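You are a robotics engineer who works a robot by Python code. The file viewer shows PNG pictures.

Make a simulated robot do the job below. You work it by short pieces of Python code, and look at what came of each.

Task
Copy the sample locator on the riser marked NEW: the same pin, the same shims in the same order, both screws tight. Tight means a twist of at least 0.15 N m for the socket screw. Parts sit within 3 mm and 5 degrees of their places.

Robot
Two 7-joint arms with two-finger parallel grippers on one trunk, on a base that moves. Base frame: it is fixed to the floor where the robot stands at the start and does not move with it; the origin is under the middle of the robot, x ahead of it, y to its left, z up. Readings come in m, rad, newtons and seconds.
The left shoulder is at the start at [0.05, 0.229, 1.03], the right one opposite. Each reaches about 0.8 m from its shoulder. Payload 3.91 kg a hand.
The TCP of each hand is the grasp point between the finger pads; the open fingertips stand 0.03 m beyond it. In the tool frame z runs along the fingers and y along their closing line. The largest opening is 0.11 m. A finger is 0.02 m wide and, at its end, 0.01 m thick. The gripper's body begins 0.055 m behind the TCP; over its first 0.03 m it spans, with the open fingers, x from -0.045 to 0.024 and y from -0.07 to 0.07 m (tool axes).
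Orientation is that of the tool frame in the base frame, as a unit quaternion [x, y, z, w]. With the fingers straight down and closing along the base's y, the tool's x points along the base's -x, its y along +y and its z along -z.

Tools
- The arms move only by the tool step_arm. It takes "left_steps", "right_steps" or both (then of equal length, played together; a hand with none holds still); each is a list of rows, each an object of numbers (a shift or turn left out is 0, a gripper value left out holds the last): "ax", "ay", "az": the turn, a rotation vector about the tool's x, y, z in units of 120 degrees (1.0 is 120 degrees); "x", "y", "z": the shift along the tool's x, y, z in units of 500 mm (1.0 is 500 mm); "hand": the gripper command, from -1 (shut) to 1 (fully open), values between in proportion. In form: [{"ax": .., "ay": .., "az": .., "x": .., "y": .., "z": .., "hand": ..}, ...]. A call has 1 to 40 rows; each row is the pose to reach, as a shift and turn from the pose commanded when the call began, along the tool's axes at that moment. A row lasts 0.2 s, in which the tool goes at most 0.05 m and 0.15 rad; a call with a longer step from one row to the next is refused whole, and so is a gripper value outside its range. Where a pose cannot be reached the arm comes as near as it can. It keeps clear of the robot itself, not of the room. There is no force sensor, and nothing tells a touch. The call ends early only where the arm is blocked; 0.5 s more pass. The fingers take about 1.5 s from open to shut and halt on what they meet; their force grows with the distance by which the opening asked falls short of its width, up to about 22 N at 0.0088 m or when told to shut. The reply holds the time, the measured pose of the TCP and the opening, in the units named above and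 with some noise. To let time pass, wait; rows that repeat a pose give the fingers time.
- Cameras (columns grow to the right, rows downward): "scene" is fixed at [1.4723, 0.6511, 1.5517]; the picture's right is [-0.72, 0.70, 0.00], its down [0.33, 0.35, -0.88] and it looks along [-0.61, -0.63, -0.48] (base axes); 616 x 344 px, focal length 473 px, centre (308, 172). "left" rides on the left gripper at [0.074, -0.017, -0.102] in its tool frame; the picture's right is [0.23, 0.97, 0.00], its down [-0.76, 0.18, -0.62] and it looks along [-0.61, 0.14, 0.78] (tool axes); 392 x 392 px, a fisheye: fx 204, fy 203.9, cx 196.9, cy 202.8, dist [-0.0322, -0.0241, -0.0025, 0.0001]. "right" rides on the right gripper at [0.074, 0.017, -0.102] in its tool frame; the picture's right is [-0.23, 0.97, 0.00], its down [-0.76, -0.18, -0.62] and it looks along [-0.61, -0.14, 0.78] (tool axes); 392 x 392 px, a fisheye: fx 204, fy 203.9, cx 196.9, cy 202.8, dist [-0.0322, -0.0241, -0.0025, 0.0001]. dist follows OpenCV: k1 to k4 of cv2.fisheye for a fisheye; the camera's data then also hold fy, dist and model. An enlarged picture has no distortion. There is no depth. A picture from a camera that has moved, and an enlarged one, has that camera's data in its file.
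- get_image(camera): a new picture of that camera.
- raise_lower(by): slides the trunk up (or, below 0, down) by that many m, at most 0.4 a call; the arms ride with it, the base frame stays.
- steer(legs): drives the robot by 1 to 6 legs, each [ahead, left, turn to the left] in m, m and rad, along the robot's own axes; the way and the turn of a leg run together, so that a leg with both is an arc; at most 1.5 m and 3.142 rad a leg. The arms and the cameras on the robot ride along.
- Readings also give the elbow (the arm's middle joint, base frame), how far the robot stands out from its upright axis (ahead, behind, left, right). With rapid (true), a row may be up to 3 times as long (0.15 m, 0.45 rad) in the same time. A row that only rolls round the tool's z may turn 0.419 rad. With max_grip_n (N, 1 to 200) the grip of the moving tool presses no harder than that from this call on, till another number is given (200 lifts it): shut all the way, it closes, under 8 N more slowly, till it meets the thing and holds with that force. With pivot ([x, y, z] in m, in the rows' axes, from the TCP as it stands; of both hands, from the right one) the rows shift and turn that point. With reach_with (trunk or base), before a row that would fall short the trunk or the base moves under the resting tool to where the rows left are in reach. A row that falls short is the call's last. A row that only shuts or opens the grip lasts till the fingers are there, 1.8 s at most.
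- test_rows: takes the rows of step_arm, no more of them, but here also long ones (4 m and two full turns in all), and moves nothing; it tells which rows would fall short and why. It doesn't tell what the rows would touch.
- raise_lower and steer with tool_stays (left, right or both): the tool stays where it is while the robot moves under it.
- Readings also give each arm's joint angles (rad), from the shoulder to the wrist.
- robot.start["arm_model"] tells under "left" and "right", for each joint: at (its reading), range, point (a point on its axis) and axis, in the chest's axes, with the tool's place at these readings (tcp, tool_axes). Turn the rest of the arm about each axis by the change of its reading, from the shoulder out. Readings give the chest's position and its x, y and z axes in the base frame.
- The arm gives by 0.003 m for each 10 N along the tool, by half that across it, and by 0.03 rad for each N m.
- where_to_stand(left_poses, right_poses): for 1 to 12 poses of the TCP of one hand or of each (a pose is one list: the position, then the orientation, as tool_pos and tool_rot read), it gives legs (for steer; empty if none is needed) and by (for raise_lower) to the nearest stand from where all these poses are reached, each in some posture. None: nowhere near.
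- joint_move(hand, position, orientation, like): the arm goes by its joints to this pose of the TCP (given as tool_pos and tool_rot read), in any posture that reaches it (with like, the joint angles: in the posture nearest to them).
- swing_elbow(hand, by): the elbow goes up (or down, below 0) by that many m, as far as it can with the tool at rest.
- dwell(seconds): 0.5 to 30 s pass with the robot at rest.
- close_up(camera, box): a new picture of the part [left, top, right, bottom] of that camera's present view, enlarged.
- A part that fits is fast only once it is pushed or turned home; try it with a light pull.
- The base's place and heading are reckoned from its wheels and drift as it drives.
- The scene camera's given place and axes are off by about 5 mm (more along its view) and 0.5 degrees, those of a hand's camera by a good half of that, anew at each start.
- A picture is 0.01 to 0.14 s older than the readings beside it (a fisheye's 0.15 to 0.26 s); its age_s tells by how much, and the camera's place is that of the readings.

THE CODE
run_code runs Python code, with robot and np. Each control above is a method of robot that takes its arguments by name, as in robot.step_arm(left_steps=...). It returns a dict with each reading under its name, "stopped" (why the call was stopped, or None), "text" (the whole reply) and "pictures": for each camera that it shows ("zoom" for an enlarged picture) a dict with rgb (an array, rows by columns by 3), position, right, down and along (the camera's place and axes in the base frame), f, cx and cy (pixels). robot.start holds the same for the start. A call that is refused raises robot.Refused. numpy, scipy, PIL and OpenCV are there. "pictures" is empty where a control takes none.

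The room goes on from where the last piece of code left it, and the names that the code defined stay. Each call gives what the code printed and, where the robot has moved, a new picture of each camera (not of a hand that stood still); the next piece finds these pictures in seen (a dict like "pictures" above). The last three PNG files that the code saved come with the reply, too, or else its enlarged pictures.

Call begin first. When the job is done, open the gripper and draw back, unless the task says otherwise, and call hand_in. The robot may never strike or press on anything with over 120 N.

Request:
begin()

```text
The code runs in /workdir/runs/start0.
clock: 0.0
left_tool_pos: [0.5108, 0.0385, 1.1566]
left_tool_rot: [0.001, 1.0, 0.0, 0.0]
left_grip_width: 0.1102
left_joint angles: [2.203, -0.012, -1.655, 0.648, -1.093, 2.011, -2.402]
left_elbow: [0.3016, 0.2052, 1.2112]
right_tool_pos: [0.305, -0.2831, 1.2026]
right_tool_rot: [0.001, 1.0, 0.0, 0.001]
right_grip_width: 0.11
right_joint angles: [-0.066, 2.375, 0.77, 1.634, -0.63, 1.969, -2.51]
right_elbow: [0.0788, -0.4339, 1.2625]
trunk travel left (down, up): [-0.25, 0.253]
robot x, y, heading: [-0.0012, -0.0017, -0.001]
stands out: [0.559, 0.295, 0.295, 0.509]
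chest position: [-0.0001, -0.0002, 1.03]
chest axes: [[1.0, 0.0, 0.0], [0.0, 1.0, 0.0], [0.0, 0.0, 1.0]]
at 0 s; pictures: scene, right, left
```

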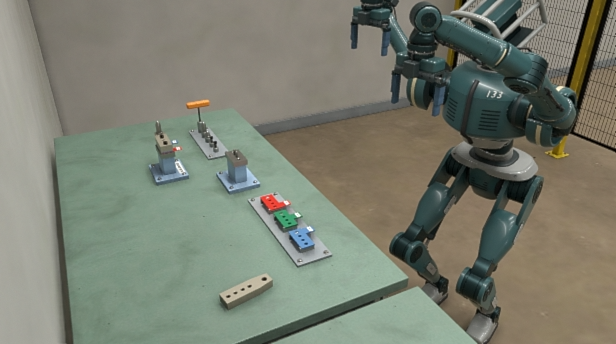

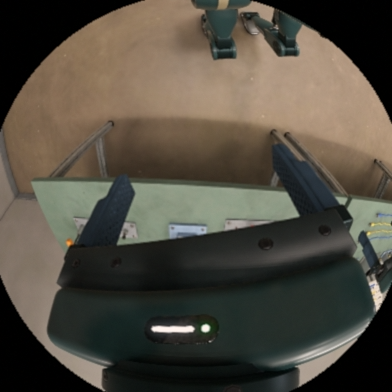

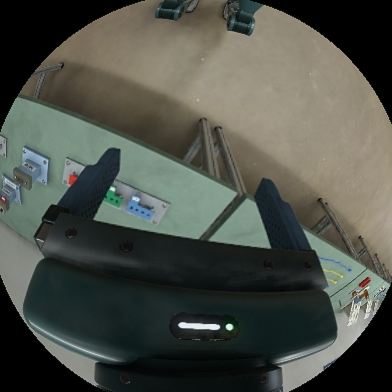

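```python
print(robot.start.keys())
print(robot.start['arm_model'])
from PIL import Image
def sv(p,name):
    Image.fromarray(np.asarray(p['rgb']).astype(np.uint8)).save(name)
for i,b in enumerate([[130,90,270,200],[135,110,205,190],[235,180,345,275]]):
    r=robot.close_up(camera='scene',box=b)
    p=r['pictures']['zoom']; print(p['rgb'].shape,{k:v for k,v in p.items() if k!='rgb'})
    sv(p,f'z{i}.png')
print(r['text'])
```

```text
dict_keys(['stopped', 'text', 'clock', 'left_tool_pos', 'left_tool_rot', 'left_grip_width', 'left_joint angles', 'left_elbow', 'right_tool_pos', 'right_tool_rot', 'right_grip_width', 'right_joint angles', 'right_elbow', 'trunk travel left (down, up)', 'robot x, y, heading', 'stands out', 'chest position', 'chest axes', 'pictures', 'arm_model'])
{'left': {'at': [2.20226, -0.01152, -1.65527, 0.64804, -1.09327, 2.00992, -2.40105], 'range': [[-1.15192, 2.96706], [-0.40143, 2.56563], [-2.56563, 2.56563], [0.03491, 2.51327], [-2.86234, 2.86234], [-2.00713, 2.00713], [-3.00197, 3.00197]], 'point': [[0.05, 0.1646, 0.0], [0.05, 0.229, 0.0], [0.1251, 0.2279, 0.0549], [0.301, 0.2055, 0.1815], [0.3742, 0.1627, 0.2307], [0.5105, 0.0381, 0.3174], [0.5105, 0.0381, 0.2624]], 'axis': [[0.0, -1.0, 0.0], [-0.5903, 0.0, 0.8072], [-0.8071, 0.0115, -0.5903], [0.589, 0.0845, -0.8037], [-0.668, 0.6105, -0.4254], [0.6746, 0.7382, 0.0001], [-0.0003, 0.0001, 1.0]], 'slides': [False, False, False, False, False, False, False], 'tcp': [0.5106, 0.0381, 0.1274], 'tool_axes': [[-1.0, -0.0001, -0.0003], [-0.0001, 1.0, -0.0001], [0.0003, -0.0001, -1.0]]}, 'right': {'at': [-0.06615, 2.37504, 0.77039, 1.63415, -0.62954, 1.96891, -2.50909], 'range': [[-1.15192, 2.96706], [-0.40143, 2.56563], [-2.56563, 2.56563], [0.03491, 2.51327], [-2.86234, 2.86234], [-2.00713, 2.00713], [-3.00197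, 3.00197]], 'point': [[0.05, -0.1646, 0.0], [0.05, -0.229, 0.0], [0.0544, -0.2935, 0.0668], [0.0797, -0.434, 0.2315], [0.153, -0.3949, 0.2837], [0.3046, -0.2838, 0.3629], [0.3047, -0.2838, 0.3079]], 'axis': [[0.0, -1.0, 0.0], [-0.9978, 0.0, 0.0661], [0.0476, -0.6937, 0.7187], [-0.662, 0.5169, 0.5427], [0.7434, 0.5446, 0.3882], [-0.591, 0.8067, 0.0002], [0.0003, 0.0005, -1.0]], 'slides': [False, False, False, False, False, False, False], 'tcp': [0.3047, -0.2838, 0.1729], 'tool_axes': [[-1.0, 0.0003, -0.0003], [0.0003, 1.0, 0.0005], [0.0003, 0.0005, -1.0]]}}
(344, 616, 3) {'position': array([1.4723, 0.6511, 1.5517]), 'right': array([-0.7181,  0.696 ,  0.    ]), 'down': array([ 0.3346,  0.3452, -0.8768]), 'along': array([-0.6103, -0.6296, -0.4808]), 'f': 1477.8, 'cx': 645.7, 'cy': 256.4, 'age_s': 0.088}
(344, 616, 3) {'position': array([1.4723, 0.6511, 1.5517]), 'right': array([-0.7181,  0.696 ,  0.    ]), 'down': array([ 0.3346,  0.3452, -0.8768]), 'along': array([-0.6103, -0.6296, -0.4808]), 'f': 2032.0, 'cx': 901.4, 'cy': 266.6, 'age_s': 0.088}
(344, 616, 3) {'position': array([1.4723, 0.6511, 1.5517]), 'right': array([-0.7181,  0.696 ,  0.    ]), 'down': array([ 0.3346,  0.3452, -0.8768]), 'along': array([-0.6103, -0.6296, -0.4808]), 'f': 1711.2, 'cx': 373.2, 'cy': -29.0, 'age_s': 0.088}
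3.62 times; it has an f, cx and cy of its own
at 0 s; pictures: z0.png, z1.png, z2.png
```

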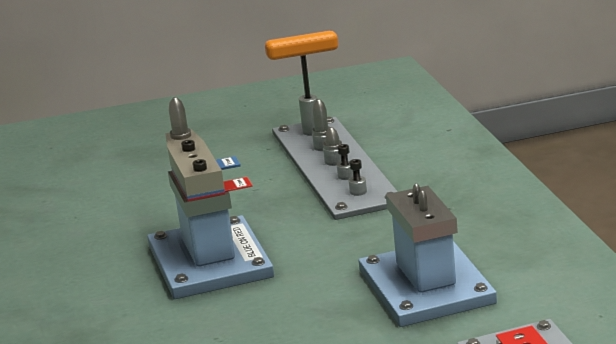

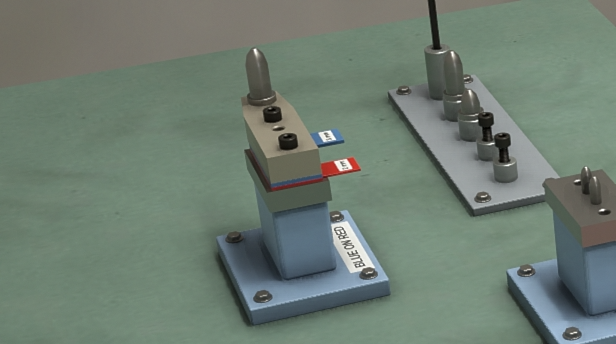

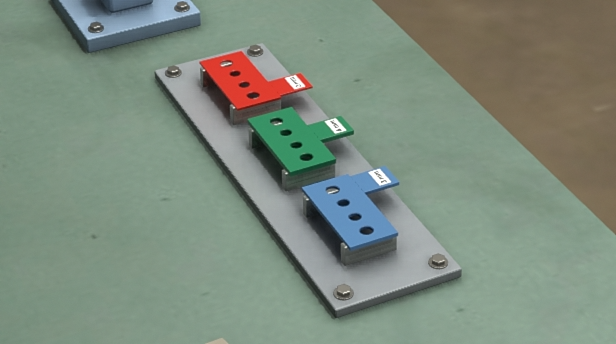

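```python
def zoom(cam,b,name):
    r=robot.close_up(camera=cam,box=b)
    p=r['pictures']['zoom']; sv(p,name); return p
Z={}
Z['sample']=zoom('scene',[130,115,205,165],'z0.png')
Z['new']=zoom('scene',[195,143,285,195],'z1.png')
Z['block']=zoom('scene',[205,262,295,315],'z2.png')
```

```text
at 0 s; pictures: z0.png, z1.png, z2.png
```

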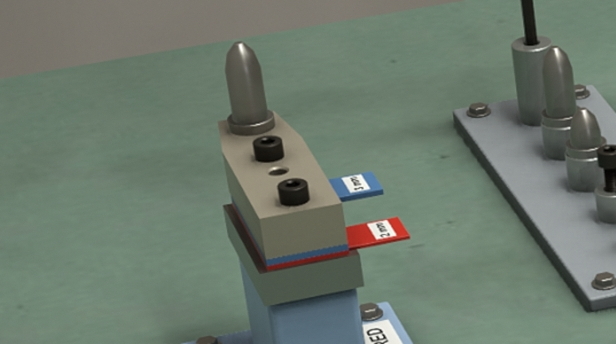

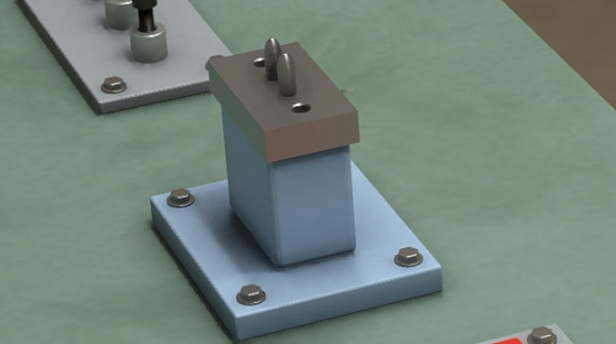

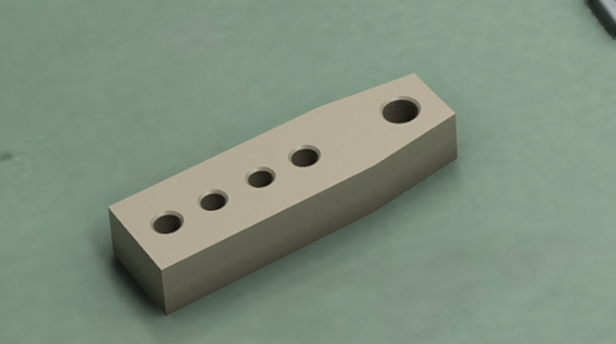

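```python
Z['tool']=zoom('scene',[160,95,260,160],'z0.png')
Z['sh1']=zoom('scene',[240,185,320,230],'z1.png')
Z['sh2']=zoom('scene',[265,215,345,265],'z2.png')
```

```text
at 0 s; pictures: z0.png, z1.png, z2.png
```

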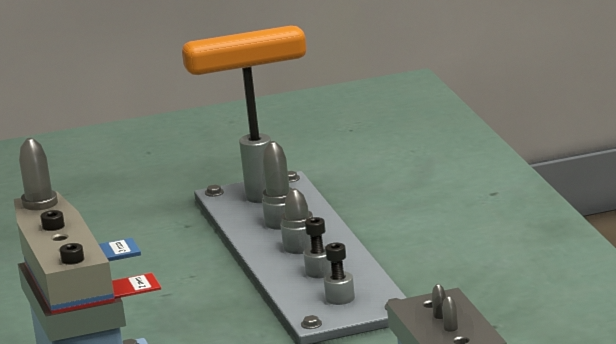

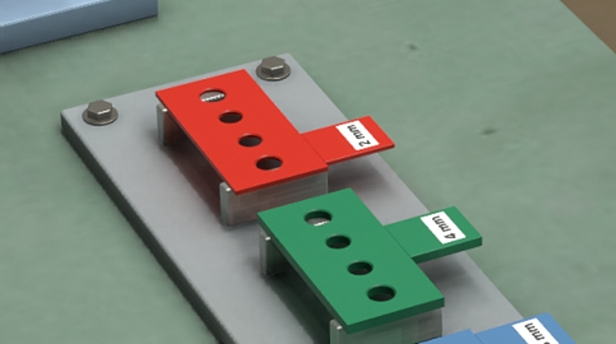

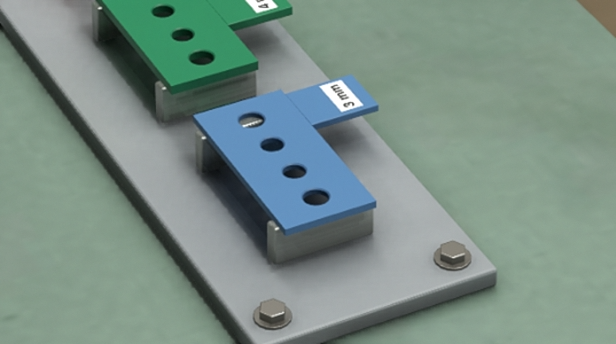

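```python
import cv2
from scipy.spatial.transform import Rotation as Rot
np.set_printoptions(precision=4,suppress=True,linewidth=150)
S=robot.start['pictures']
for k,p in S.items(): print(k,{a:b for a,b in p.items() if a!='rgb'})
def camR(p): return np.array([p['right'],p['down'],p['along']],float).T
def ray(p,u,v):
    fx=p['f']; fy=p.get('fy',fx)
    x=(u-p['cx'])/fx; y=(v-p['cy'])/fy
    if p.get('dist') is not None:
        k=p['dist']; td=np.hypot(x,y); t=td
        for _ in range(20):
            t=td/(1+k[0]*t**2+k[1]*t**4+k[2]*t**6+k[3]*t**8)
        d=np.array([x/td*np.sin(t),y/td*np.sin(t),np.cos(t)]) if td>1e-9 else np.array([0,0,1.])
    else: d=np.array([x,y,1.])
    d=camR(p)@d
    return np.array(p['position'],float),d/np.linalg.norm(d)
def proj(p,X):
    c=np.linalg.solve(camR(p),np.asarray(X,float)-np.array(p['position']))
    fx=p['f']; fy=p.get('fy',fx)
    if p.get('dist') is not None:
        k=p['dist']; r=np.hypot(c[0],c[1]); t=np.arctan2(r,c[2])
        td=t*(1+k[0]*t**2+k[1]*t**4+k[2]*t**6+k[3]*t**8)
        return np.array([p['cx']+fx*td*c[0]/r,p['cy']+fy*td*c[1]/r])
    return np.array([p['cx']+fx*c[0]/c[2],p['cy']+fy*c[1]/c[2]])
def tri(obs):
    A=np.zeros((3,3));b=np.zeros(3);rs=[]
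    for p,u,v in obs:
        o,d=ray(p,u,v);M=np.eye(3)-np.outer(d,d);A+=M;b+=M@o;rs.append((o,M))
    X=np.linalg.solve(A,b)
    return X,[round(float(np.linalg.norm(M@(X-o))),4) for o,M in rs]
def onz(p,u,v,z):
    o,d=ray(p,u,v);return o+d*(z-o[2])/d[2]
print('red',tri([(S['scene'],271,201),(S['left'],72,180)]))
print('blue',tri([(S['scene'],301,238),(S['left'],140,211)]))
print('plate corner',tri([(S['scene'],332,255),(S['left'],168,202)]))
print('plate corner',tri([(S['scene'],275,191),(S['left'],66,158)]))
print('table corner',tri([(S['scene'],229,108),(S['right'],32,180)]))
p=zoom('left',[0,130,180,230],'z0.png')
p=zoom('right',[50,190,290,270],'z1.png')
```

```text
scene {'position': array([1.4723, 0.6511, 1.5517]), 'right': array([-0.7181,  0.696 ,  0.    ]), 'down': array([ 0.3346,  0.3452, -0.8768]), 'along': array([-0.6103, -0.6296, -0.4808]), 'f': 472.6, 'cx': 308.0, 'cy': 172.0, 'age_s': 0.088}
right {'position': array([ 0.2319, -0.2664,  1.3064]), 'right': array([0.2268, 0.974 , 0.003 ]), 'down': array([ 0.7612, -0.1791,  0.6234]), 'along': array([ 0.6077, -0.1391, -0.7819]), 'f': 204.0, 'cx': 196.9, 'cy': 202.8, 'fy': 203.9, 'dist': array([-0.0322, -0.0241, -0.0025,  0.0001]), 'model': 'fisheye', 'age_s': 0.231}
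left {'position': array([0.4384, 0.0225, 1.259 ]), 'right': array([-0.2271,  0.9738,  0.0002]), 'down': array([0.7619, 0.1775, 0.6229]), 'along': array([ 0.6066,  0.1417, -0.7823]), 'f': 204.0, 'cx': 196.9, 'cy': 202.8, 'fy': 203.9, 'dist': array([-0.0322, -0.0241, -0.0025,  0.0001]), 'model': 'fisheye', 'age_s': 0.216}
red (array([ 0.7562, -0.2493,  0.8388]), [0.0107, 0.0107])
blue (array([ 0.8228, -0.047 ,  0.8433]), [0.0026, 0.0026])
plate corner (array([0.7927, 0.028 , 0.8175]), [0.0052, 0.0052])
plate corner (array([ 0.703 , -0.2837,  0.8256]), [0.0, 0.0])
table corner (array([ 0.3712, -0.9702,  0.8014]), [0.0093, 0.0093])
at 0 s; pictures: z0.png, z1.png
```

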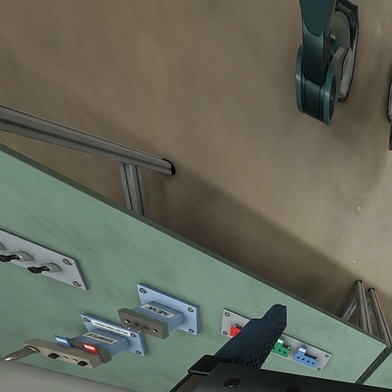

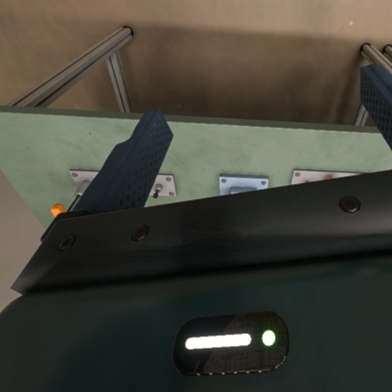

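```python
s=S['scene']
for n,(u,v,z) in dict(c_far=(229,108,.81),c_near=(408,280,.81),back=(55,138,.81),back2=(72,343,.81),side=(258,343,.81),
  new_top=(236,156,.9),new_base=(238,181,.82),sample=(168,172,.82),key=(202,133,.82),scr=(215,152,.82),red=(271,201,.84),green=(286,218,.84),blue=(301,238,.84),blk1=(226,297,.83),blk2=(268,277,.83)).items():
    print(n,onz(s,u,v,z))
for u,v in [(32,180),(150,183),(330,194)]: print(onz(S['right'],u,v,.81))
for u,v in [(20,97),(150,153),(243,196)]: print(onz(S['left'],u,v,.81))
for u,v in [(112,122),(274,132),(286,134)]: print('leg',onz(S['right'],u,v,0))
for u,v in [(222,55),(288,52)]: print('foot',onz(S['right'],u,v,0))
```

```text
c_far [ 0.3752 -0.9728  0.81  ]
c_near [0.7256 0.2118 0.81  ]
back [ 1.0285 -1.1725  0.81  ]
back2 [ 1.3509 -0.141   0.81  ]
side [1.0882 0.1136 0.81  ]
new_top [ 0.7323 -0.4285  0.9   ]
new_base [ 0.7405 -0.4168  0.82  ]
sample [ 0.8673 -0.6208  0.82  ]
key [ 0.6181 -0.8075  0.82  ]
scr [ 0.6755 -0.6371  0.82  ]
red [ 0.762  -0.2314  0.84  ]
green [ 0.7881 -0.1389  0.84  ]
blue [ 0.82  -0.047  0.84 ]
blk1 [ 1.0701 -0.0163  0.83  ]
blk2 [ 0.9647 -0.0025  0.83  ]
[ 0.3645 -0.9434  0.81  ]
[ 0.5132 -0.4724  0.81  ]
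[0.6882 0.1218 0.81  ]
[ 0.5104 -0.5079  0.81  ]
[ 0.6611 -0.043   0.81  ]
[0.7337 0.2237 0.81  ]
leg [ 0.4199 -0.9064  0.    ]
leg [0.7551 0.1678 0.    ]
leg [0.7819 0.2612 0.    ]
foot [ 0.1711 -0.0929  0.    ]
foot [0.1688 0.3561 0.    ]
at 0 s; pictures: none, as the robot has not moved
```

```python
import datetime
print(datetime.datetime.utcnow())
r=robot.raise_lower(by=0.10); print(r['text'])
r=robot.steer(legs=[[0,0,-0.297],[0.28,-0.15,0]]); print(r['text'])
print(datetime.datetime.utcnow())
```

```text
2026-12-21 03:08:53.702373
clock: 1.8
left_tool_pos: [0.5111, 0.0391, 1.2567]
left_tool_rot: [0.001, 1.0, 0.0, 0.0]
left_grip_width: 0.1102
left_joint angles: [2.204, -0.016, -1.651, 0.635, -1.098, 2.018, -2.407]
left_elbow: [0.2995, 0.2033, 1.3117]
right_tool_pos: [0.305, -0.285, 1.3017]
right_tool_rot: [0.001, 1.0, 0.0, 0.001]
right_grip_width: 0.11
right_joint angles: [-0.066, 2.379, 0.773, 1.627, -0.628, 1.974, -2.51]
right_elbow: [0.0796, -0.4316, 1.3597]
trunk travel left (down, up): [-0.35, 0.153]
robot x, y, heading: [-0.0012, -0.0017, -0.001]
stands out: [0.559, 0.295, 0.295, 0.508]
chest position: [0.0001, -0.0, 1.1275]
chest axes: [[1.0, 0.0, -0.0001], [0.0, 1.0, 0.0001], [0.0001, -0.0001, 1.0]]
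clock: 5.0
left_tool_pos: [0.7241, -0.335, 1.258]
left_tool_rot: [0.147, 0.989, 0.0, 0.0]
left_grip_width: 0.1102
left_joint angles: [2.204, -0.017, -1.651, 0.632, -1.098, 2.018, -2.409]
left_elbow: [0.5711, -0.1171, 1.3102]
right_tool_pos: [0.4338, -0.5836, 1.3034]
right_tool_rot: [0.147, 0.989, 0.001, 0.0]
right_grip_width: 0.11
right_joint angles: [-0.068, 2.379, 0.773, 1.625, -0.628, 1.976, -2.512]
right_elbow: [0.1759, -0.661, 1.3626]
trunk travel left (down, up): [-0.348, 0.155]
robot x, y, heading: [0.2235, -0.2229, -0.299]
stands out: [0.558, 0.295, 0.295, 0.507]
chest position: [0.225, -0.2238, 1.1272]
chest axes: [[0.9568, -0.2906, 0.0004], [0.2906, 0.9568, -0.0004], [-0.0003, 0.0005, 1.0]]
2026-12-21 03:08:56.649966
at 5 s; pictures: scene, right, left
```

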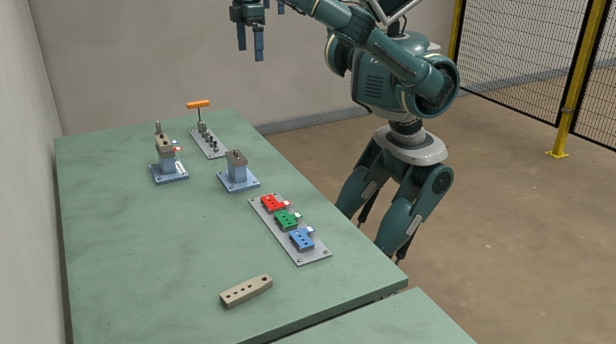

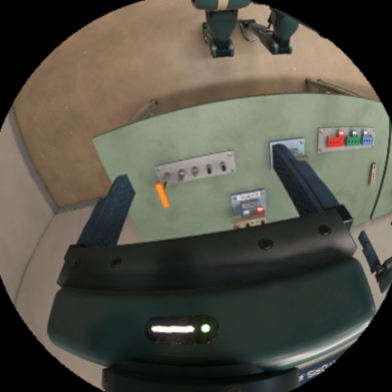

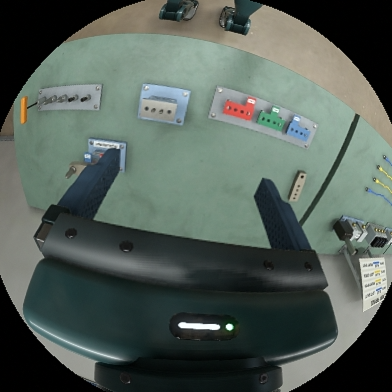

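```python
Z['a']=zoom('right',[215,175,285,245],'z0.png')
Z['b']=zoom('left',[130,70,200,140],'z1.png')
Z['c']=zoom('right',[145,125,245,225],'z2.png')
print({k:v for k,v in Z['a'].items() if k!='rgb'})
print(robot.close_up(camera='right',box=[145,125,245,225]).keys())
```

```text
{'position': array([ 0.367 , -0.5464,  1.4064]), 'right': array([0.5001, 0.866 , 0.0002]), 'down': array([ 0.6774, -0.3913,  0.6228]), 'along': array([ 0.5394, -0.3113, -0.7823]), 'f': 1020.9, 'cx': -91.2, 'cy': 155.8, 'age_s': 0.247}
dict_keys(['stopped', 'text', '3.62 times; it has an f, cx and cy of its own', 'pictures'])
at 5 s; pictures: z0.png, z1.png, z2.png
```

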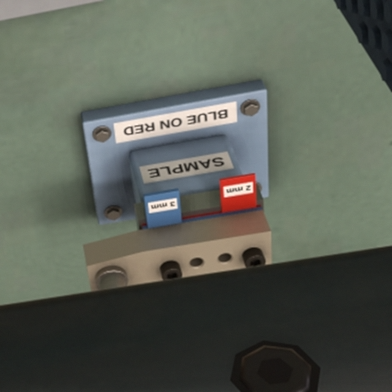

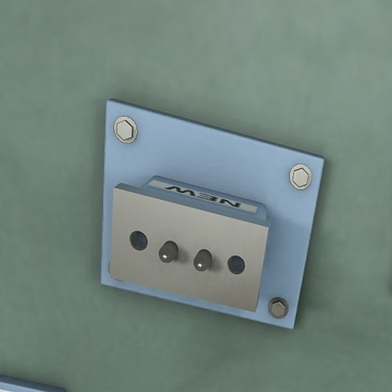

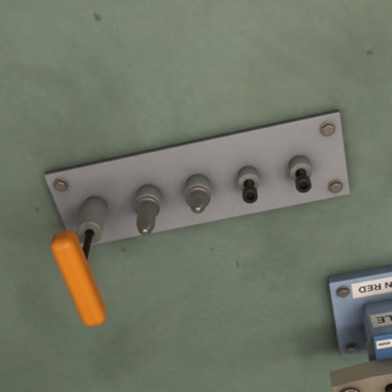

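```python
TH=-0.297
RT=Rot.from_euler('z',TH).as_matrix()   # table axes in base frame
def T2B(p): return RT@np.asarray(p,float)
def B2T(p): return RT.T@np.asarray(p,float)
ST={}
def upd(r):
    for k,v in r.items():
        if k not in('text','pictures'): ST[k]=v
    if r.get('stopped'): print('STOPPED:',r['stopped'])
    return r
def pose(h,r=None):
    r=r or ST
    return B2T(r[h+'_tool_pos']), RT.T@Rot.from_quat(r[h+'_tool_rot']).as_matrix()
rs=[upd(robot.dwell(seconds=0.5)) for i in range(8)]
for h in('left','right'):
    P=np.array([r[h+'_tool_pos'] for r in rs]);Q=np.array([r[h+'_tool_rot'] for r in rs]);J=np.array([r[h+'_joint angles'] for r in rs])
    print(h,P.mean(0),P.std(0),Q.mean(0),Q.std(0),J.std(0),[r[h+'_grip_width'] for r in rs])
print(repr(rs[0]['left_tool_rot']),repr(rs[0]['left_tool_pos']))
ps=[robot.get_image(camera='left') for i in range(6)]
print(ps[0].keys(),ps[0]['text'])
for p in ps:
    q=p['pictures']['left'];print(q['position'],q['right'],q['along'],q['age_s'])
```

```text
left [ 0.7253 -0.3368  1.2573] [0. 0. 0.] [0.147 0.989 0.    0.   ] [0. 0. 0. 0.] [0. 0. 0. 0. 0. 0. 0.] [0.1102, 0.1102, 0.1102, 0.1102, 0.1102, 0.1102, 0.1102, 0.1102]
right [ 0.4348 -0.5836  1.3027] [0. 0. 0.] [0.147 0.989 0.001 0.   ] [0. 0. 0. 0.] [0. 0. 0. 0. 0. 0. 0.] [0.11, 0.11, 0.11, 0.11, 0.11, 0.11, 0.11, 0.11]
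[0.147, 0.989, 0.0, 0.0] [0.7253, -0.3368, 1.2573]
dict_keys(['stopped', 'text', 'taken', 'pictures']) taken
[ 0.6513 -0.3297  1.3597] [0.0657 0.9979 0.0016] [ 0.6224 -0.0398 -0.7817] 0.215
[ 0.6513 -0.3297  1.3597] [0.0657 0.9979 0.0016] [ 0.6224 -0.0398 -0.7817] 0.215
[ 0.6513 -0.3297  1.3597] [0.0657 0.9979 0.0016] [ 0.6224 -0.0398 -0.7817] 0.215
[ 0.6513 -0.3297  1.3597] [0.0657 0.9979 0.0016] [ 0.6224 -0.0398 -0.7817] 0.215
[ 0.6513 -0.3297  1.3597] [0.0657 0.9979 0.0016] [ 0.6224 -0.0398 -0.7817] 0.215
[ 0.6513 -0.3297  1.3597] [0.0657 0.9979 0.0016] [ 0.6224 -0.0398 -0.7817] 0.215
at 9 s; pictures: scene
```

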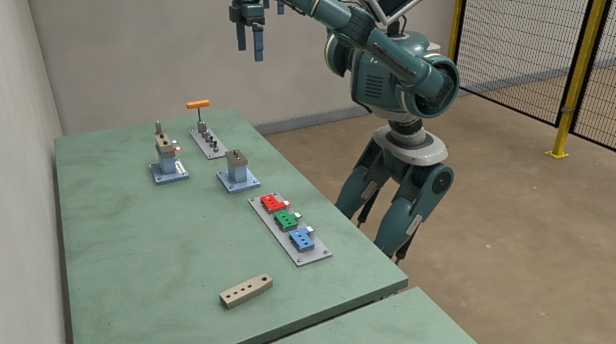

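```python
R0=np.array([[-1,0,0],[0,1,0],[0,0,-1.]])
def Rz(a): return Rot.from_euler('z',a,degrees=True).as_matrix()
def Ry(a): return Rot.from_euler('y',a,degrees=True).as_matrix()
def Rx(a): return Rot.from_euler('x',a,degrees=True).as_matrix()
def ori(yaw=0,fwd=0,side=0):
    # fwd>0: fingers lean forward (away from the camera side)
    return Rz(yaw)@Ry(-fwd)@Rx(side)@R0
CMD={h:pose(h) for h in('left','right')}
LOG=[]
def mkrow(p0,Ra,p,R,g=None):
    d=Ra.T@(np.asarray(p)-p0)/0.5; a=Rot.from_matrix(Ra.T@R).as_rotvec()/np.radians(120)
    row=dict(x=float(d[0]),y=float(d[1]),z=float(d[2]),ax=float(a[0]),ay=float(a[1]),az=float(a[2]))
    if g is not None: row['hand']=float(g)
    return row
def interp(p0,Ra,p,R,step=0.03,astep=0.12,n=None):
    p=np.asarray(p,float); rv=Rot.from_matrix(Ra.T@R).as_rotvec()
    n=n or max(1,int(np.ceil(max(np.linalg.norm(p-p0)/step,np.linalg.norm(rv)/astep))))
    return [(p0+(p-p0)*i/n,Ra@Rot.from_rotvec(rv*i/n).as_matrix()) for i in range(1,n+1)]
def err(h):
    p,R=pose(h);pc,Rc=CMD[h]
    return (p-pc)*1000,np.degrees(Rot.from_matrix(R@Rc.T).as_rotvec())
def follow(h,path,g=None,quiet=False,**kw):
    for i in range(0,len(path),40):
        ch=path[i:i+40]; p0,Ra=CMD[h]
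        rows=[mkrow(p0,Ra,p,R,g) for p,R in ch]
        r=upd(robot.step_arm(**{h+'_steps':rows},**kw))
        CMD[h]=(np.array(ch[-1][0]),ch[-1][1])
        e=err(h); LOG.append((h,CMD[h],pose(h)))
        if r['stopped'] or np.linalg.norm(e[0])>8:
            print('!!',r['text']); CMD[h]=pose(h); raise RuntimeError('move fell short '+str(e))
    if not quiet: print(h,'at',CMD[h][0],'err mm',e[0].round(1),'deg',e[1].round(2),'w',ST[h+'_grip_width'],'j',ST[h+'_joint angles'])
    return r
def go(h,p=None,R=None,g=None,step=0.03,astep=0.12,quiet=False,**kw):
    p0,Ra=CMD[h]
    return follow(h,interp(p0,Ra,p0 if p is None else p,Ra if R is None else R,step,astep),g,quiet,**kw)
def test(h,p,R):
    p0,Ra=CMD[h]
    path=interp(p0,Ra,p,R,0.05,0.15); path=path if len(path)<=40 else interp(p0,Ra,p,R,n=40)
    return robot.test_rows(**{h+'_steps':[mkrow(p0,Ra,a,b) for a,b in path]})['text']
def W(w): return w/0.11*2-1
print(CMD)
print(test('left',[0.84,-0.10,1.10],ori()))
print(test('right',[0.84,-0.45,1.12],ori()))
```

```text
{'left': (array([ 0.7921, -0.1098,  1.2573]), array([[-1.    , -0.0019,  0.    ],
       [-0.0019,  1.    ,  0.    ],
       [ 0.    ,  0.    , -1.    ]])), 'right': (array([ 0.5866, -0.4308,  1.3027]), array([[-1.    , -0.0019, -0.0003],
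       [-0.0019,  1.    ,  0.002 ],
       [ 0.0003,  0.002 , -1.    ]]))}
every row is in reach
every row is in reach
at 9 s; pictures: scene
```

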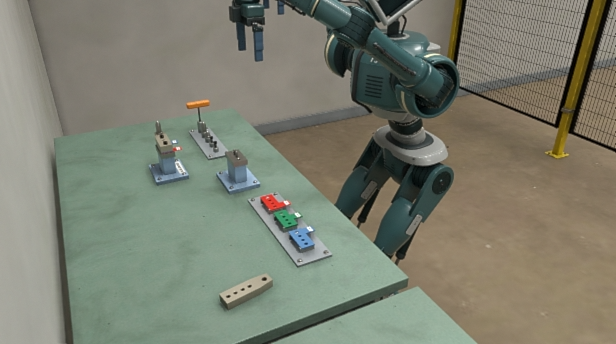

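```python
r=go('left',[0.84,-0.10,1.10],ori()); print(r['text'])
r=go('right',[0.84,-0.45,1.12],ori()); print(r['text'])
```

```text
left at [ 0.84 -0.1   1.1 ] err mm [-0.6  0.9 -0.4] deg [0.   0.   0.11] w 0.1102 j [1.946, 0.127, -1.714, 0.932, -1.216, 1.719, -2.337]
clock: 10.8
left_tool_pos: [0.7737, -0.3404, 1.0996]
left_tool_rot: [0.147, 0.989, 0.0, 0.0]
left_grip_width: 0.1102
left_joint angles: [1.946, 0.127, -1.714, 0.932, -1.216, 1.719, -2.337]
left_elbow: [0.6242, -0.086, 1.2393]
right_tool_pos: [0.4347, -0.5836, 1.3027]
right_tool_rot: [0.147, 0.989, 0.001, 0.0]
right_grip_width: 0.11
right_joint angles: [-0.068, 2.379, 0.773, 1.625, -0.628, 1.974, -2.512]
right_elbow: [0.1755, -0.6614, 1.3596]
left joints allow a turn about the tool's z of: [0.698, -5.585]
trunk travel left (down, up): [-0.348, 0.155]
robot x, y, heading: [0.2239, -0.2234, -0.299]
stands out: [0.606, 0.295, 0.316, 0.508]
chest position: [0.2255, -0.2257, 1.1274]
chest axes: [[0.9568, -0.2907, 0.0001], [0.2907, 0.9568, 0.0], [-0.0001, 0.0, 1.0]]
right at [ 0.84 -0.45  1.12] err mm [ 0.6 -0.3  1.1] deg [0.11 0.02 0.11] w 0.11 j [-0.915, 2.562, 0.922, 1.075, -0.986, 1.627, -2.808]
clock: 13.6
left_tool_pos: [0.7735, -0.3404, 1.0999]
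left_tool_rot: [0.147, 0.989, 0.0, 0.0]
left_grip_width: 0.1102
left_joint angles: [1.946, 0.127, -1.714, 0.934, -1.216, 1.719, -2.335]
left_elbow: [0.6242, -0.086, 1.2393]
right_tool_pos: [0.672, -0.6766, 1.1211]
right_tool_rot: [0.147, 0.989, 0.001, 0.0]
right_grip_width: 0.11
right_joint angles: [-0.915, 2.562, 0.922, 1.075, -0.986, 1.627, -2.808]
right_elbow: [0.3746, -0.6728, 1.2826]
right joints allow a turn about the tool's z of: [5.76, -0.175]
trunk travel left (down, up): [-0.348, 0.155]
robot x, y, heading: [0.2239, -0.2234, -0.299]
stands out: [0.606, 0.295, 0.316, 0.456]
chest position: [0.2255, -0.2256, 1.1276]
chest axes: [[0.9568, -0.2907, 0.0001], [0.2907, 0.9568, 0.0], [-0.0001, 0.0001, 1.0]]
at 14 s; pictures: scene, right, left
```

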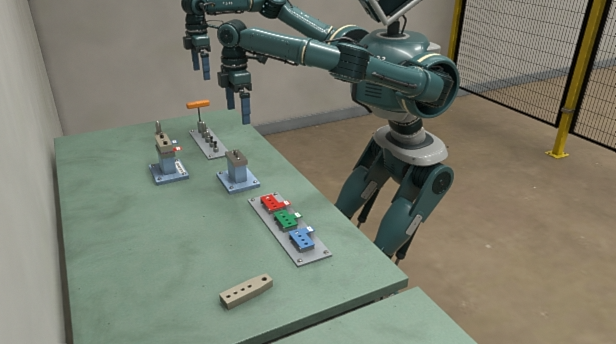

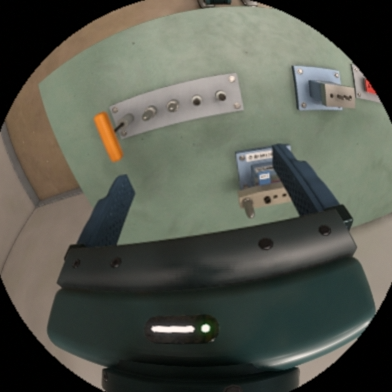

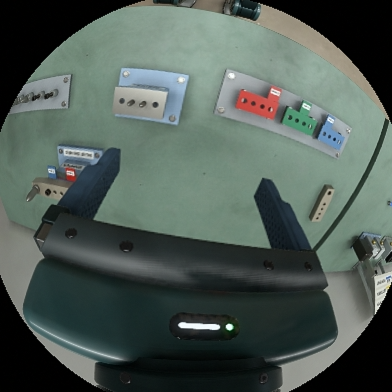

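```python
def toT(p):
    q=dict(p)
    for k in('position','right','down','along'): q[k]=B2T(p[k])
    return q
def img(cam):
    return toT(robot.get_image(camera=cam)['pictures'][cam])
def orth(M):
    U,_,Vt=np.linalg.svd(M);return U@Vt
def relmount(h,p,ps):
    return ps[1].T@(p['position']-ps[0])*1000, np.degrees(Rot.from_matrix(ps[1].T@orth(camR(p))).as_rotvec())
for d in [(0,0,0),(0.01,0,0),(0.02,0,0),(0.02,-0.02,0),(0.02,-0.04,0),(0.02,-0.04,-0.02),(0.02,-0.04,-0.04),(0.02,-0.0405,-0.04),(0.02,-0.041,-0.04),(0.02,-0.0415,-0.04)]:
    go('left',np.array([0.84,-0.10,1.10])+d,quiet=True)
    p=img('left')
    a=relmount('left',p,CMD['left']);b=relmount('left',p,pose('left'))
    print(d,'cmd',a[0].round(2),a[1].round(3),'meas',b[0].round(2),b[1].round(3))
```

```text
(0, 0, 0) cmd [  73.53  -14.5  -101.7 ] [-32.586 -25.796  73.606] meas [  72.91  -15.27 -101.7 ] [-32.569 -25.832  73.709]
(0.01, 0, 0) cmd [  73.75  -14.34 -103.5 ] [-32.494 -25.627  73.632] meas [  73.43  -15.29 -102.75] [-32.566 -25.746  73.714]
(0.02, 0, 0) cmd [  74.17  -14.54 -104.2 ] [-32.487 -25.706  73.546] meas [  73.66  -14.87 -102.7 ] [-32.47  -25.742  73.649]
(0.02, -0.02, 0) cmd [  74.68  -16.13 -102.5 ] [-32.652 -25.728  73.623] meas [  73.63  -16.01 -102.8 ] [-32.634 -25.764  73.727]
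(0.02, -0.04, 0) cmd [  74.44  -15.72 -101.9 ] [-32.451 -25.828  73.719] meas [  74.59  -16.61 -101.4 ] [-32.433 -25.864  73.823]
(0.02, -0.04, -0.02) cmd [  72.54  -14.41 -102.6 ] [-32.618 -25.759  73.538] meas [  72.52  -15.88 -103.  ] [-32.601 -25.795  73.641]
(0.02, -0.04, -0.04) cmd [  74.12  -15.73 -103.5 ] [-32.572 -25.781  73.637] meas [  73.06  -16.15 -102.5 ] [-32.555 -25.817  73.74 ]
(0.02, -0.0405, -0.04) cmd [  72.78  -16.18 -101.8 ] [-32.437 -25.73   73.58 ] meas [  73.4   -17.09 -101.3 ] [-32.42  -25.766  73.683]
(0.02, -0.041, -0.04) cmd [  74.78  -14.62 -101.4 ] [-32.437 -25.775  73.638] meas [  73.72  -13.63 -101.2 ] [-32.419 -25.811  73.742]
(0.02, -0.0415, -0.04) cmd [  74.78  -14.12 -101.5 ] [-32.434 -25.787  73.644] meas [  73.72  -13.63 -101.2 ] [-32.416 -25.823  73.748]
at 19 s; pictures: scene, left
```

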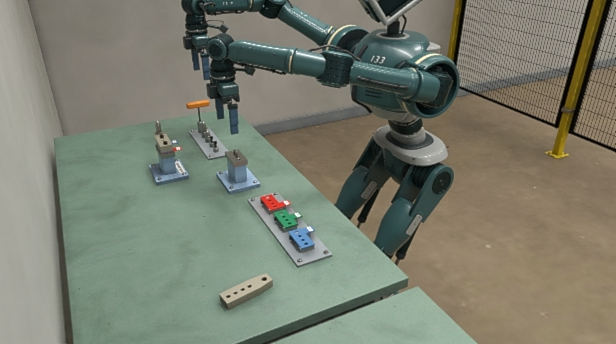

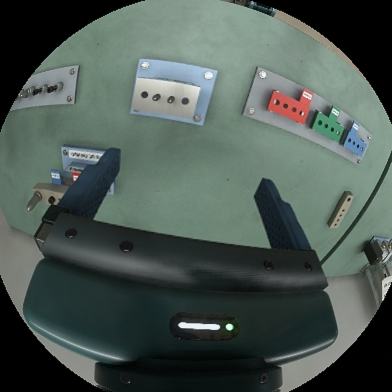

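```python
def nommount(h):
    s=1 if h=='left' else -1
    Rm=orth(np.array([[0.227*s,0.974,0],[-0.762,0.1775*s,-0.623],[-0.6066,0.1417*s,0.7823]]).T)
    return np.array([0.074,-0.017*s,-0.102]),Rm
MNT={h:nommount(h) for h in('left','right')}
FISH=dict(f=204.,fy=203.9,cx=196.9,cy=202.8,dist=np.array([-0.0322,-0.0241,-0.0025,0.0001]))
def campose(h,tp=None):
    p,R=tp or CMD[h]; t,Rm=MNT[h]
    return p+R@t,R@Rm
def setpose(q,c,Rc):
    q['position']=np.array(c);q['right'],q['down'],q['along']=Rc[:,0].copy(),Rc[:,1].copy(),Rc[:,2].copy();return q
SCN=toT({k:v for k,v in S['scene'].items() if k!='rgb'})
def curcam(cam):
    if cam=='scene': return SCN
    return setpose(dict(FISH),*campose(cam))
def rawzoom(cam,box):
    p=toT(robot.close_up(camera=cam,box=[float(b) for b in box])['pictures']['zoom'])
    p['rep']=(p['position'].copy(),camR(p)); p['cam']=cam
    if cam!='scene':
        p['tool']=(CMD[cam][0].copy(),CMD[cam][1].copy()); p['meas']=pose(cam); setpose(p,*campose(cam))
    else: setpose(p,SCN['position'],camR(SCN))
    return p
def basis(c,X,up=None):
    a=np.asarray(X,float)-c;a/=np.linalg.norm(a)
    if up is None: up=np.array([0,0,1.]) if abs(a[2])<0.85 else np.array([1.,0,0])
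    r=np.cross(a,up);r/=np.linalg.norm(r);return np.array([r,np.cross(a,r),a]).T
def shot(cam,X,half):
    c=curcam(cam);B=basis(c['position'],X)
    pts=np.array([proj(c,np.asarray(X)+half*(B[:,0]*np.cos(t)+B[:,1]*np.sin(t))) for t in np.arange(0,6.28,0.3)])
    Wd,Ht=(616,344) if cam=='scene' else (392,392)
    lo=np.clip(pts.min(0),0,[Wd-9,Ht-9]);hi=np.clip(np.maximum(pts.max(0),lo+8),0,[Wd-1,Ht-1])
    p=rawzoom(cam,[round(lo[0]),round(lo[1]),round(hi[0]),round(hi[1])]);p['X']=np.array(X,float);p['half']=half
    return p
def K(p): return np.array([[p['f'],0,p['cx']],[0,p.get('fy',p['f']),p['cy']],[0,0,1.]])
PIXOFF=0.5   # picture coordinates: pixel centres at +0.5 (to be checked)
def sh(d): return np.array([[1,0,d],[0,1,d],[0,0,1.]])
def view(p,X=None,half=None,n=700,up=None):
    X=p['X'] if X is None else np.asarray(X,float); half=half or p['half']
    c=p['position'];B=basis(c,X,up);f=n/2/half*np.linalg.norm(X-c)
    q=dict(f=f,cx=n/2,cy=n/2);setpose(q,c,B)
    H=sh(-PIXOFF)@K(p)@np.linalg.inv(camR(p))@B@np.linalg.inv(K(q))
    q['rgb']=cv2.warpPerspective(np.asarray(p['rgb'],np.uint8),H,(n,n),flags=cv2.INTER_CUBIC|cv2.WARP_INVERSE_MAP)
    return q
def ortho(p,X=None,half=None,n=700):
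    # top view on the plane z=X[2]; up in the picture is +u, left is +v
    X=p['X'] if X is None else np.asarray(X,float); half=half or p['half']
    c=p['position'];s=2*half/n;hgt=c[2]-X[2]
    B=np.array([[0,-1,0],[-1,0,0],[0,0,-1.]]).T;f=hgt/s
    q=dict(f=f,cx=n/2-(c[1]-X[1])/s,cy=n/2-(c[0]-X[0])/s);setpose(q,c,B)
    H=sh(-PIXOFF)@K(p)@np.linalg.inv(camR(p))@B@np.linalg.inv(K(q))
    q['rgb']=cv2.warpPerspective(np.asarray(p['rgb'],np.uint8),H,(n,n),flags=cv2.INTER_CUBIC|cv2.WARP_INVERSE_MAP)
    return q
def show(q,name,marks=(),lines=(),ticks=True):
    im=np.ascontiguousarray(q['rgb']).copy()
    if ticks:
        for x in range(0,im.shape[1],50):
            cv2.line(im,(x,0),(x,6),(255,255,0),1)
            if x%100==0: cv2.putText(im,str(x),(x+2,16),0,0.35,(255,255,0),1)
        for y in range(0,im.shape[0],50):
            cv2.line(im,(0,y),(6,y),(255,255,0),1)
            if y%100==0: cv2.putText(im,str(y),(8,y+4),0,0.35,(255,255,0),1)
    for m in marks:
        x=proj(q,m);cv2.drawMarker(im,(int(round(x[0])),int(round(x[1]))),(255,0,255),cv2.MARKER_CROSS,9,1)
    for L in lines:
        pts=np.array([proj(q,m) for m in L]);cv2.polylines(im,[np.round(pts*16).astype(np.int32)],False,(0,255,255),1,cv2.LINE_AA,4)
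    Image.fromarray(im).save(name);return q
a=shot('left',[0.83,-0.18,0.88],0.07);A=show(ortho(a),'z0.png')
b=shot('right',[0.83,-0.18,0.88],0.07);B_=show(view(b),'z1.png')
c=shot('scene',[0.83,-0.18,0.88],0.07);C=show(view(c),'z2.png')
print(a['f'],b['f'],c['f'])
```

```text
513.1 230.1 3534.0
at 19 s; pictures: z0.png, z1.png, z2.png
```

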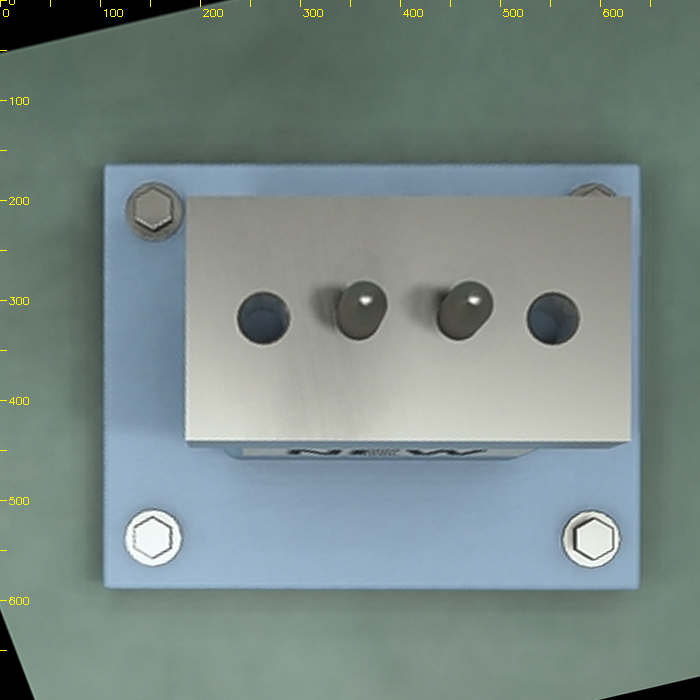

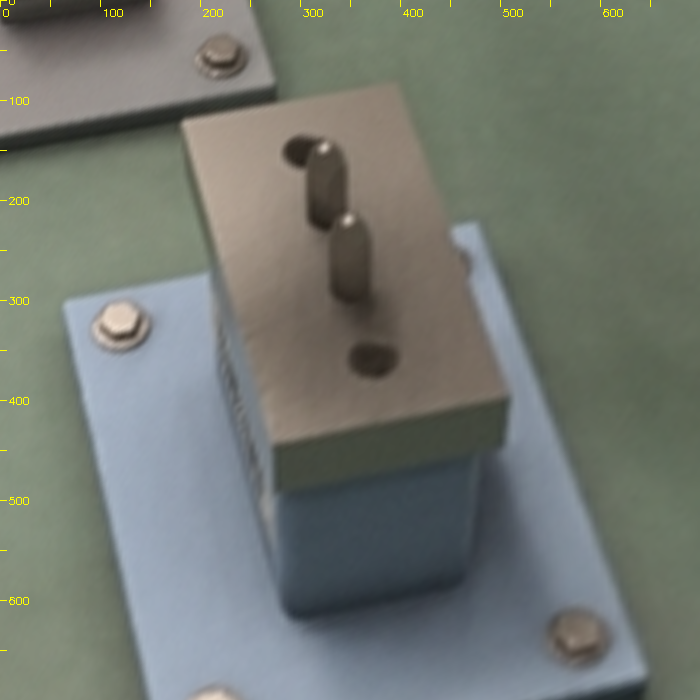

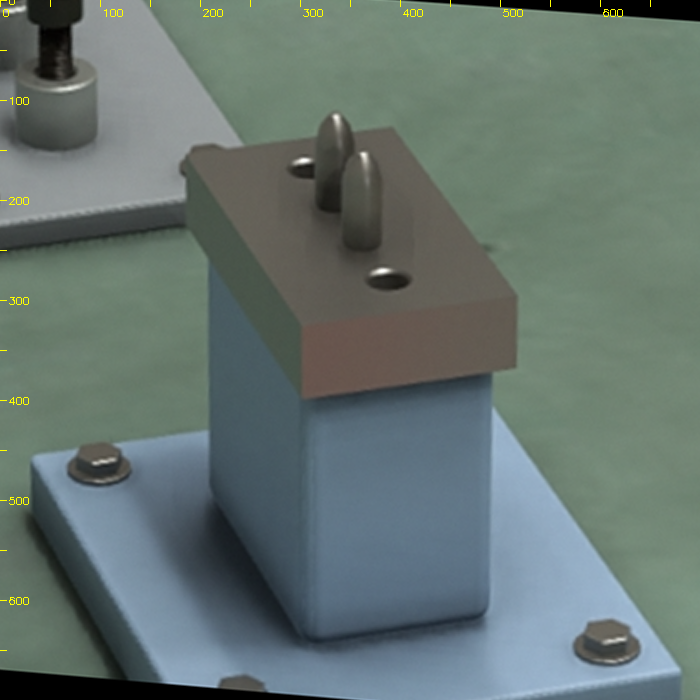

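```python
for n,a_,b_,c_ in [('FL',(187,197),(396,86),(304,323)),('FR',(631,197),(508,397),(187,154)),('NL',(186,440),(182,121),(517,294)),('NR',(631,441),(275,443),(394,128)),('hL',(264,318),(303,151),(388,279)),('hR',(553,318),(373,360),(305,167))]:
    print(n,tri([(A,*a_),(B_,*b_)]),tri([(A,*a_),(C,*c_)]))
print('base NL',tri([(A,104,588),(B_,65,302)]),'base FL',tri([(A,104,165),(B_,478,222)]),'FR',tri([(A,640,165),(C,32,457)]))
print('tip',tri([(B_,324,141),(C,364,151)]),tri([(B_,348,212),(C,337,112)]))
a=shot('left',[0.80,0.0,0.83],0.06);show(ortho(a),'z0.png')
b=shot('right',[0.83,-0.45,0.85],0.06);show(view(b),'z1.png')
b=shot('right',[0.83,-0.57,0.88],0.09);show(view(b),'z2.png')
```

```text
FL (array([ 0.8485, -0.149 ,  0.9203]), [0.0014, 0.0014]) (array([ 0.8517, -0.1476,  0.9059]), [0.0021, 0.0021])
FR (array([ 0.8486, -0.2253,  0.919 ]), [0.0016, 0.0016]) (array([ 0.8518, -0.2281,  0.9054]), [0.0022, 0.0022])
NL (array([ 0.8065, -0.1488,  0.9209]), [0.0018, 0.0018]) (array([ 0.8079, -0.1475,  0.9052]), [0.0019, 0.0019])
NR (array([ 0.8067, -0.2253,  0.9193]), [0.0015, 0.0015]) (array([ 0.8076, -0.2286,  0.9042]), [0.0022, 0.0022])
hL (array([ 0.8272, -0.1621,  0.9212]), [0.0018, 0.0018]) (array([ 0.83  , -0.1616,  0.9052]), [0.002, 0.002])
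hR (array([ 0.8277, -0.2119,  0.9191]), [0.0016, 0.0016]) (array([ 0.8304, -0.2143,  0.9053]), [0.0016, 0.0016])
base NL (array([ 0.7799, -0.1275,  0.8475]), [0.0021, 0.0021]) base FL (array([ 0.8747, -0.1277,  0.8483]), [0.0013, 0.0013]) FR (array([ 0.8797, -0.2514,  0.828 ]), [0.0023, 0.0023])
tip (array([ 0.8293, -0.1687,  0.9294]), [0.0013, 0.0013]) (array([ 0.8292, -0.1868,  0.9296]), [0.0013, 0.0013])
at 19 s; pictures: z0.png, z1.png, z2.png
```

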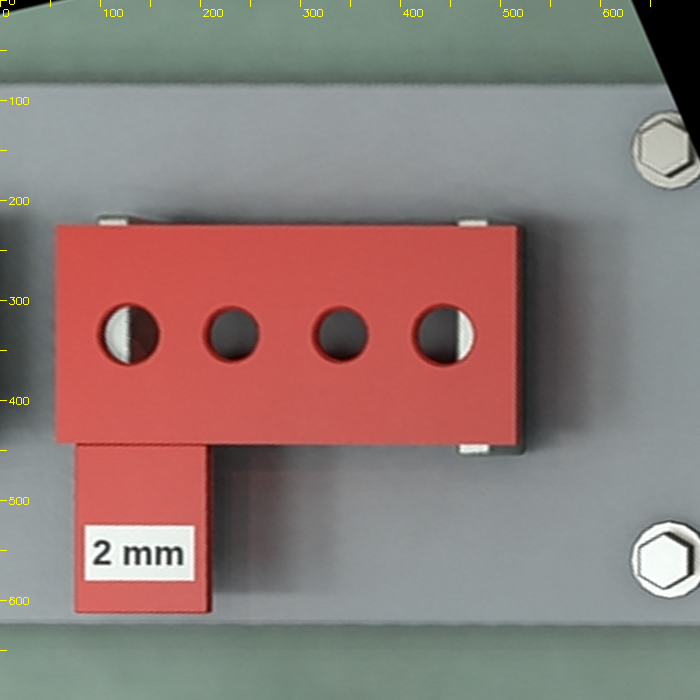

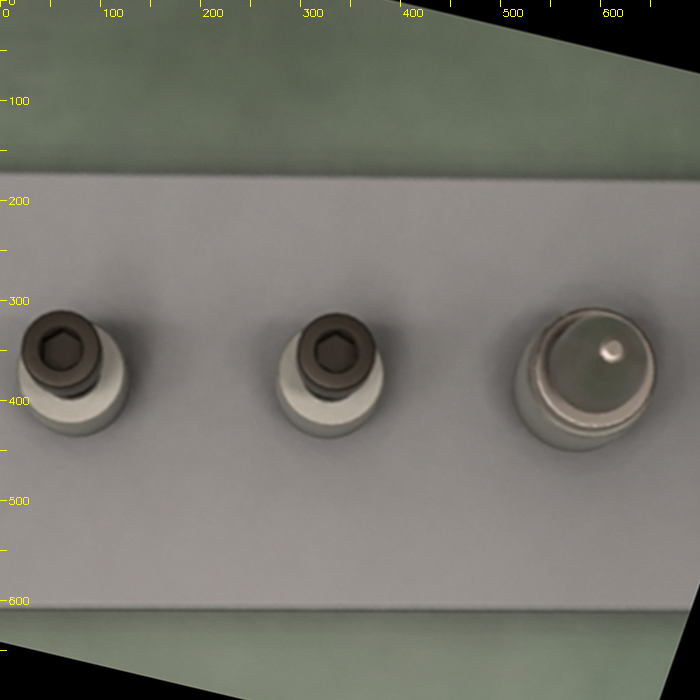

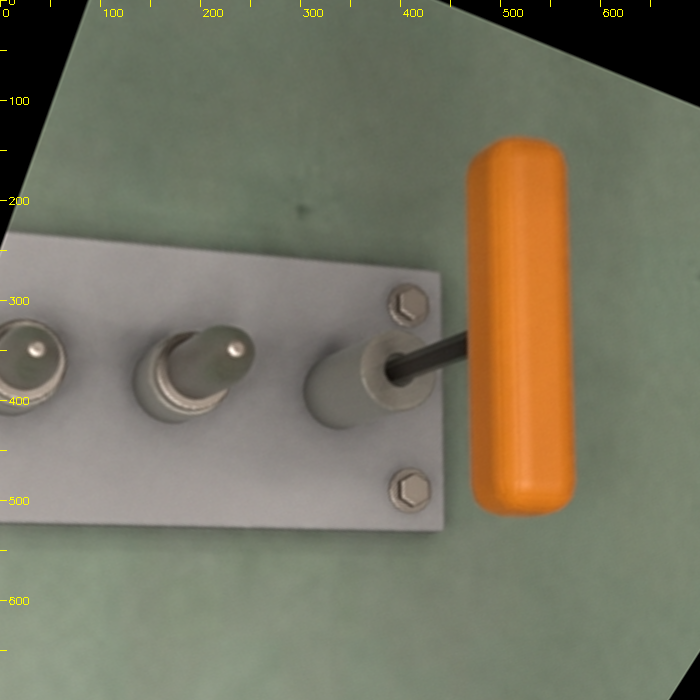

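```python
RC=np.array([0.828,-0.187,0.915])
CAL={'left':[],'right':[]}
def calview(h,yaw,fwd,side,t=(0.02,0,0.14)):
    R=ori(yaw,fwd,side);p=RC-R@np.array(t)
    tx=test(h,p,R)
    if 'every row' not in tx: print((yaw,fwd,side),tx);return
    go(h,p,R,astep=0.14)
    upd(robot.dwell(seconds=0.5))
    s=shot(h,RC+[0,0,-0.02],0.07);CAL[h].append(s)
for a in [(0,0,0),(0,25,0),(0,0,-22),(0,0,22),(0,-12,0),(45,0,0),(90,0,0),(90,0,-20),(135,0,0),(180,0,0)]:
    calview('left',*a)
def sheet(ims,name,cols=4,n=350):
    ims=[cv2.resize(np.asarray(i,np.uint8),(n,n),interpolation=cv2.INTER_AREA) for i in ims]
    while len(ims)%cols: ims.append(np.zeros_like(ims[0]))
    Image.fromarray(np.vstack([np.hstack(ims[i:i+cols]) for i in range(0,len(ims),cols)])).save(name)
sheet([ortho(s,RC,0.08)['rgb'] for s in CAL['left']],'z0.png')
```

```text
left at [ 0.848 -0.187  1.055] err mm [-0.4  0.1  0.3] deg [0.   0.   0.11] w 0.1102 j [1.845, -0.168, -1.719, 0.618, -1.257, 1.681, -2.358]
left at [ 0.787  -0.187   1.0503] err mm [-0.8  0.3  1.5] deg [ 0.06 -0.45  0.06] w 0.1102 j [2.042, 0.108, -1.843, 1.525, -1.531, 1.304, -1.737]
left at [ 0.848  -0.1346  1.0448] err mm [-0.6  1.  -0. ] deg [-0.28  0.01 -0.22] w 0.1102 j [1.775, 0.262, -1.623, 1.073, -1.127, 1.384, -2.344]
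(0, 0, 22) left hand would fall short: row 5, 6 (row 5: joint 2 at its end (1 is at the shoulder); short by 0.018 m and 0.122 rad; no clear posture reaches the last pose from here; it does with the base 0.071 m ahead and -0.071 to the left; it does with the tool turned by [-0.454, -0.227, -0.14] rad about the base axes; with reach_with the robot looks for a place from which the rows are in reach)
(0, -12, 0) left hand would fall short: row 3 (row 3: the arm is stretched; short by 0.022 m and 0.157 rad; no clear posture reaches the last pose from here; it does with the base 0.1 m ahead and 0.0 to the left; it does with the tool turned by [-0.157, -0.506, 0.0] rad about the base axes; with reach_with the robot looks for a place from which the rows are in reach)
left at [ 0.8421 -0.1729  1.055 ] err mm [0.3 0.5 1.1] deg [ 0.16 -0.04  0.03] w 0.1102 j [1.902, -0.096, -1.836, 0.754, -1.134, 1.618, -1.539]
left at [ 0.828 -0.167  1.055] err mm [ 0.   0.6 -1. ] deg [0.16 0.02 0.34] w 0.1102 j [1.946, -0.038, -1.881, 0.895, -1.082, 1.569, -0.695]
left at [ 0.7801 -0.167   1.0466] err mm [-0.1  1.8  0.2] deg [-0.06 -0.17  0.16] w 0.1102 j [2.152, 0.126, -1.986, 1.539, -1.314, 1.201, -0.251]
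left at [ 0.8139 -0.1729  1.055 ] err mm [-0.3 -0.   0.1] deg [-0.08  0.14  0.17] w 0.1102 j [2.009, -0.033, -1.965, 0.974, -0.979, 1.511, 0.115]
left at [ 0.808 -0.187  1.055] err mm [-0.4  1.2  0.6] deg [-0.11 -0.02 -0.01] w 0.1102 j [2.066, -0.087, -2.073, 0.97, -0.855, 1.457, 0.883]
at 34 s; pictures: scene, left, z0.png
```

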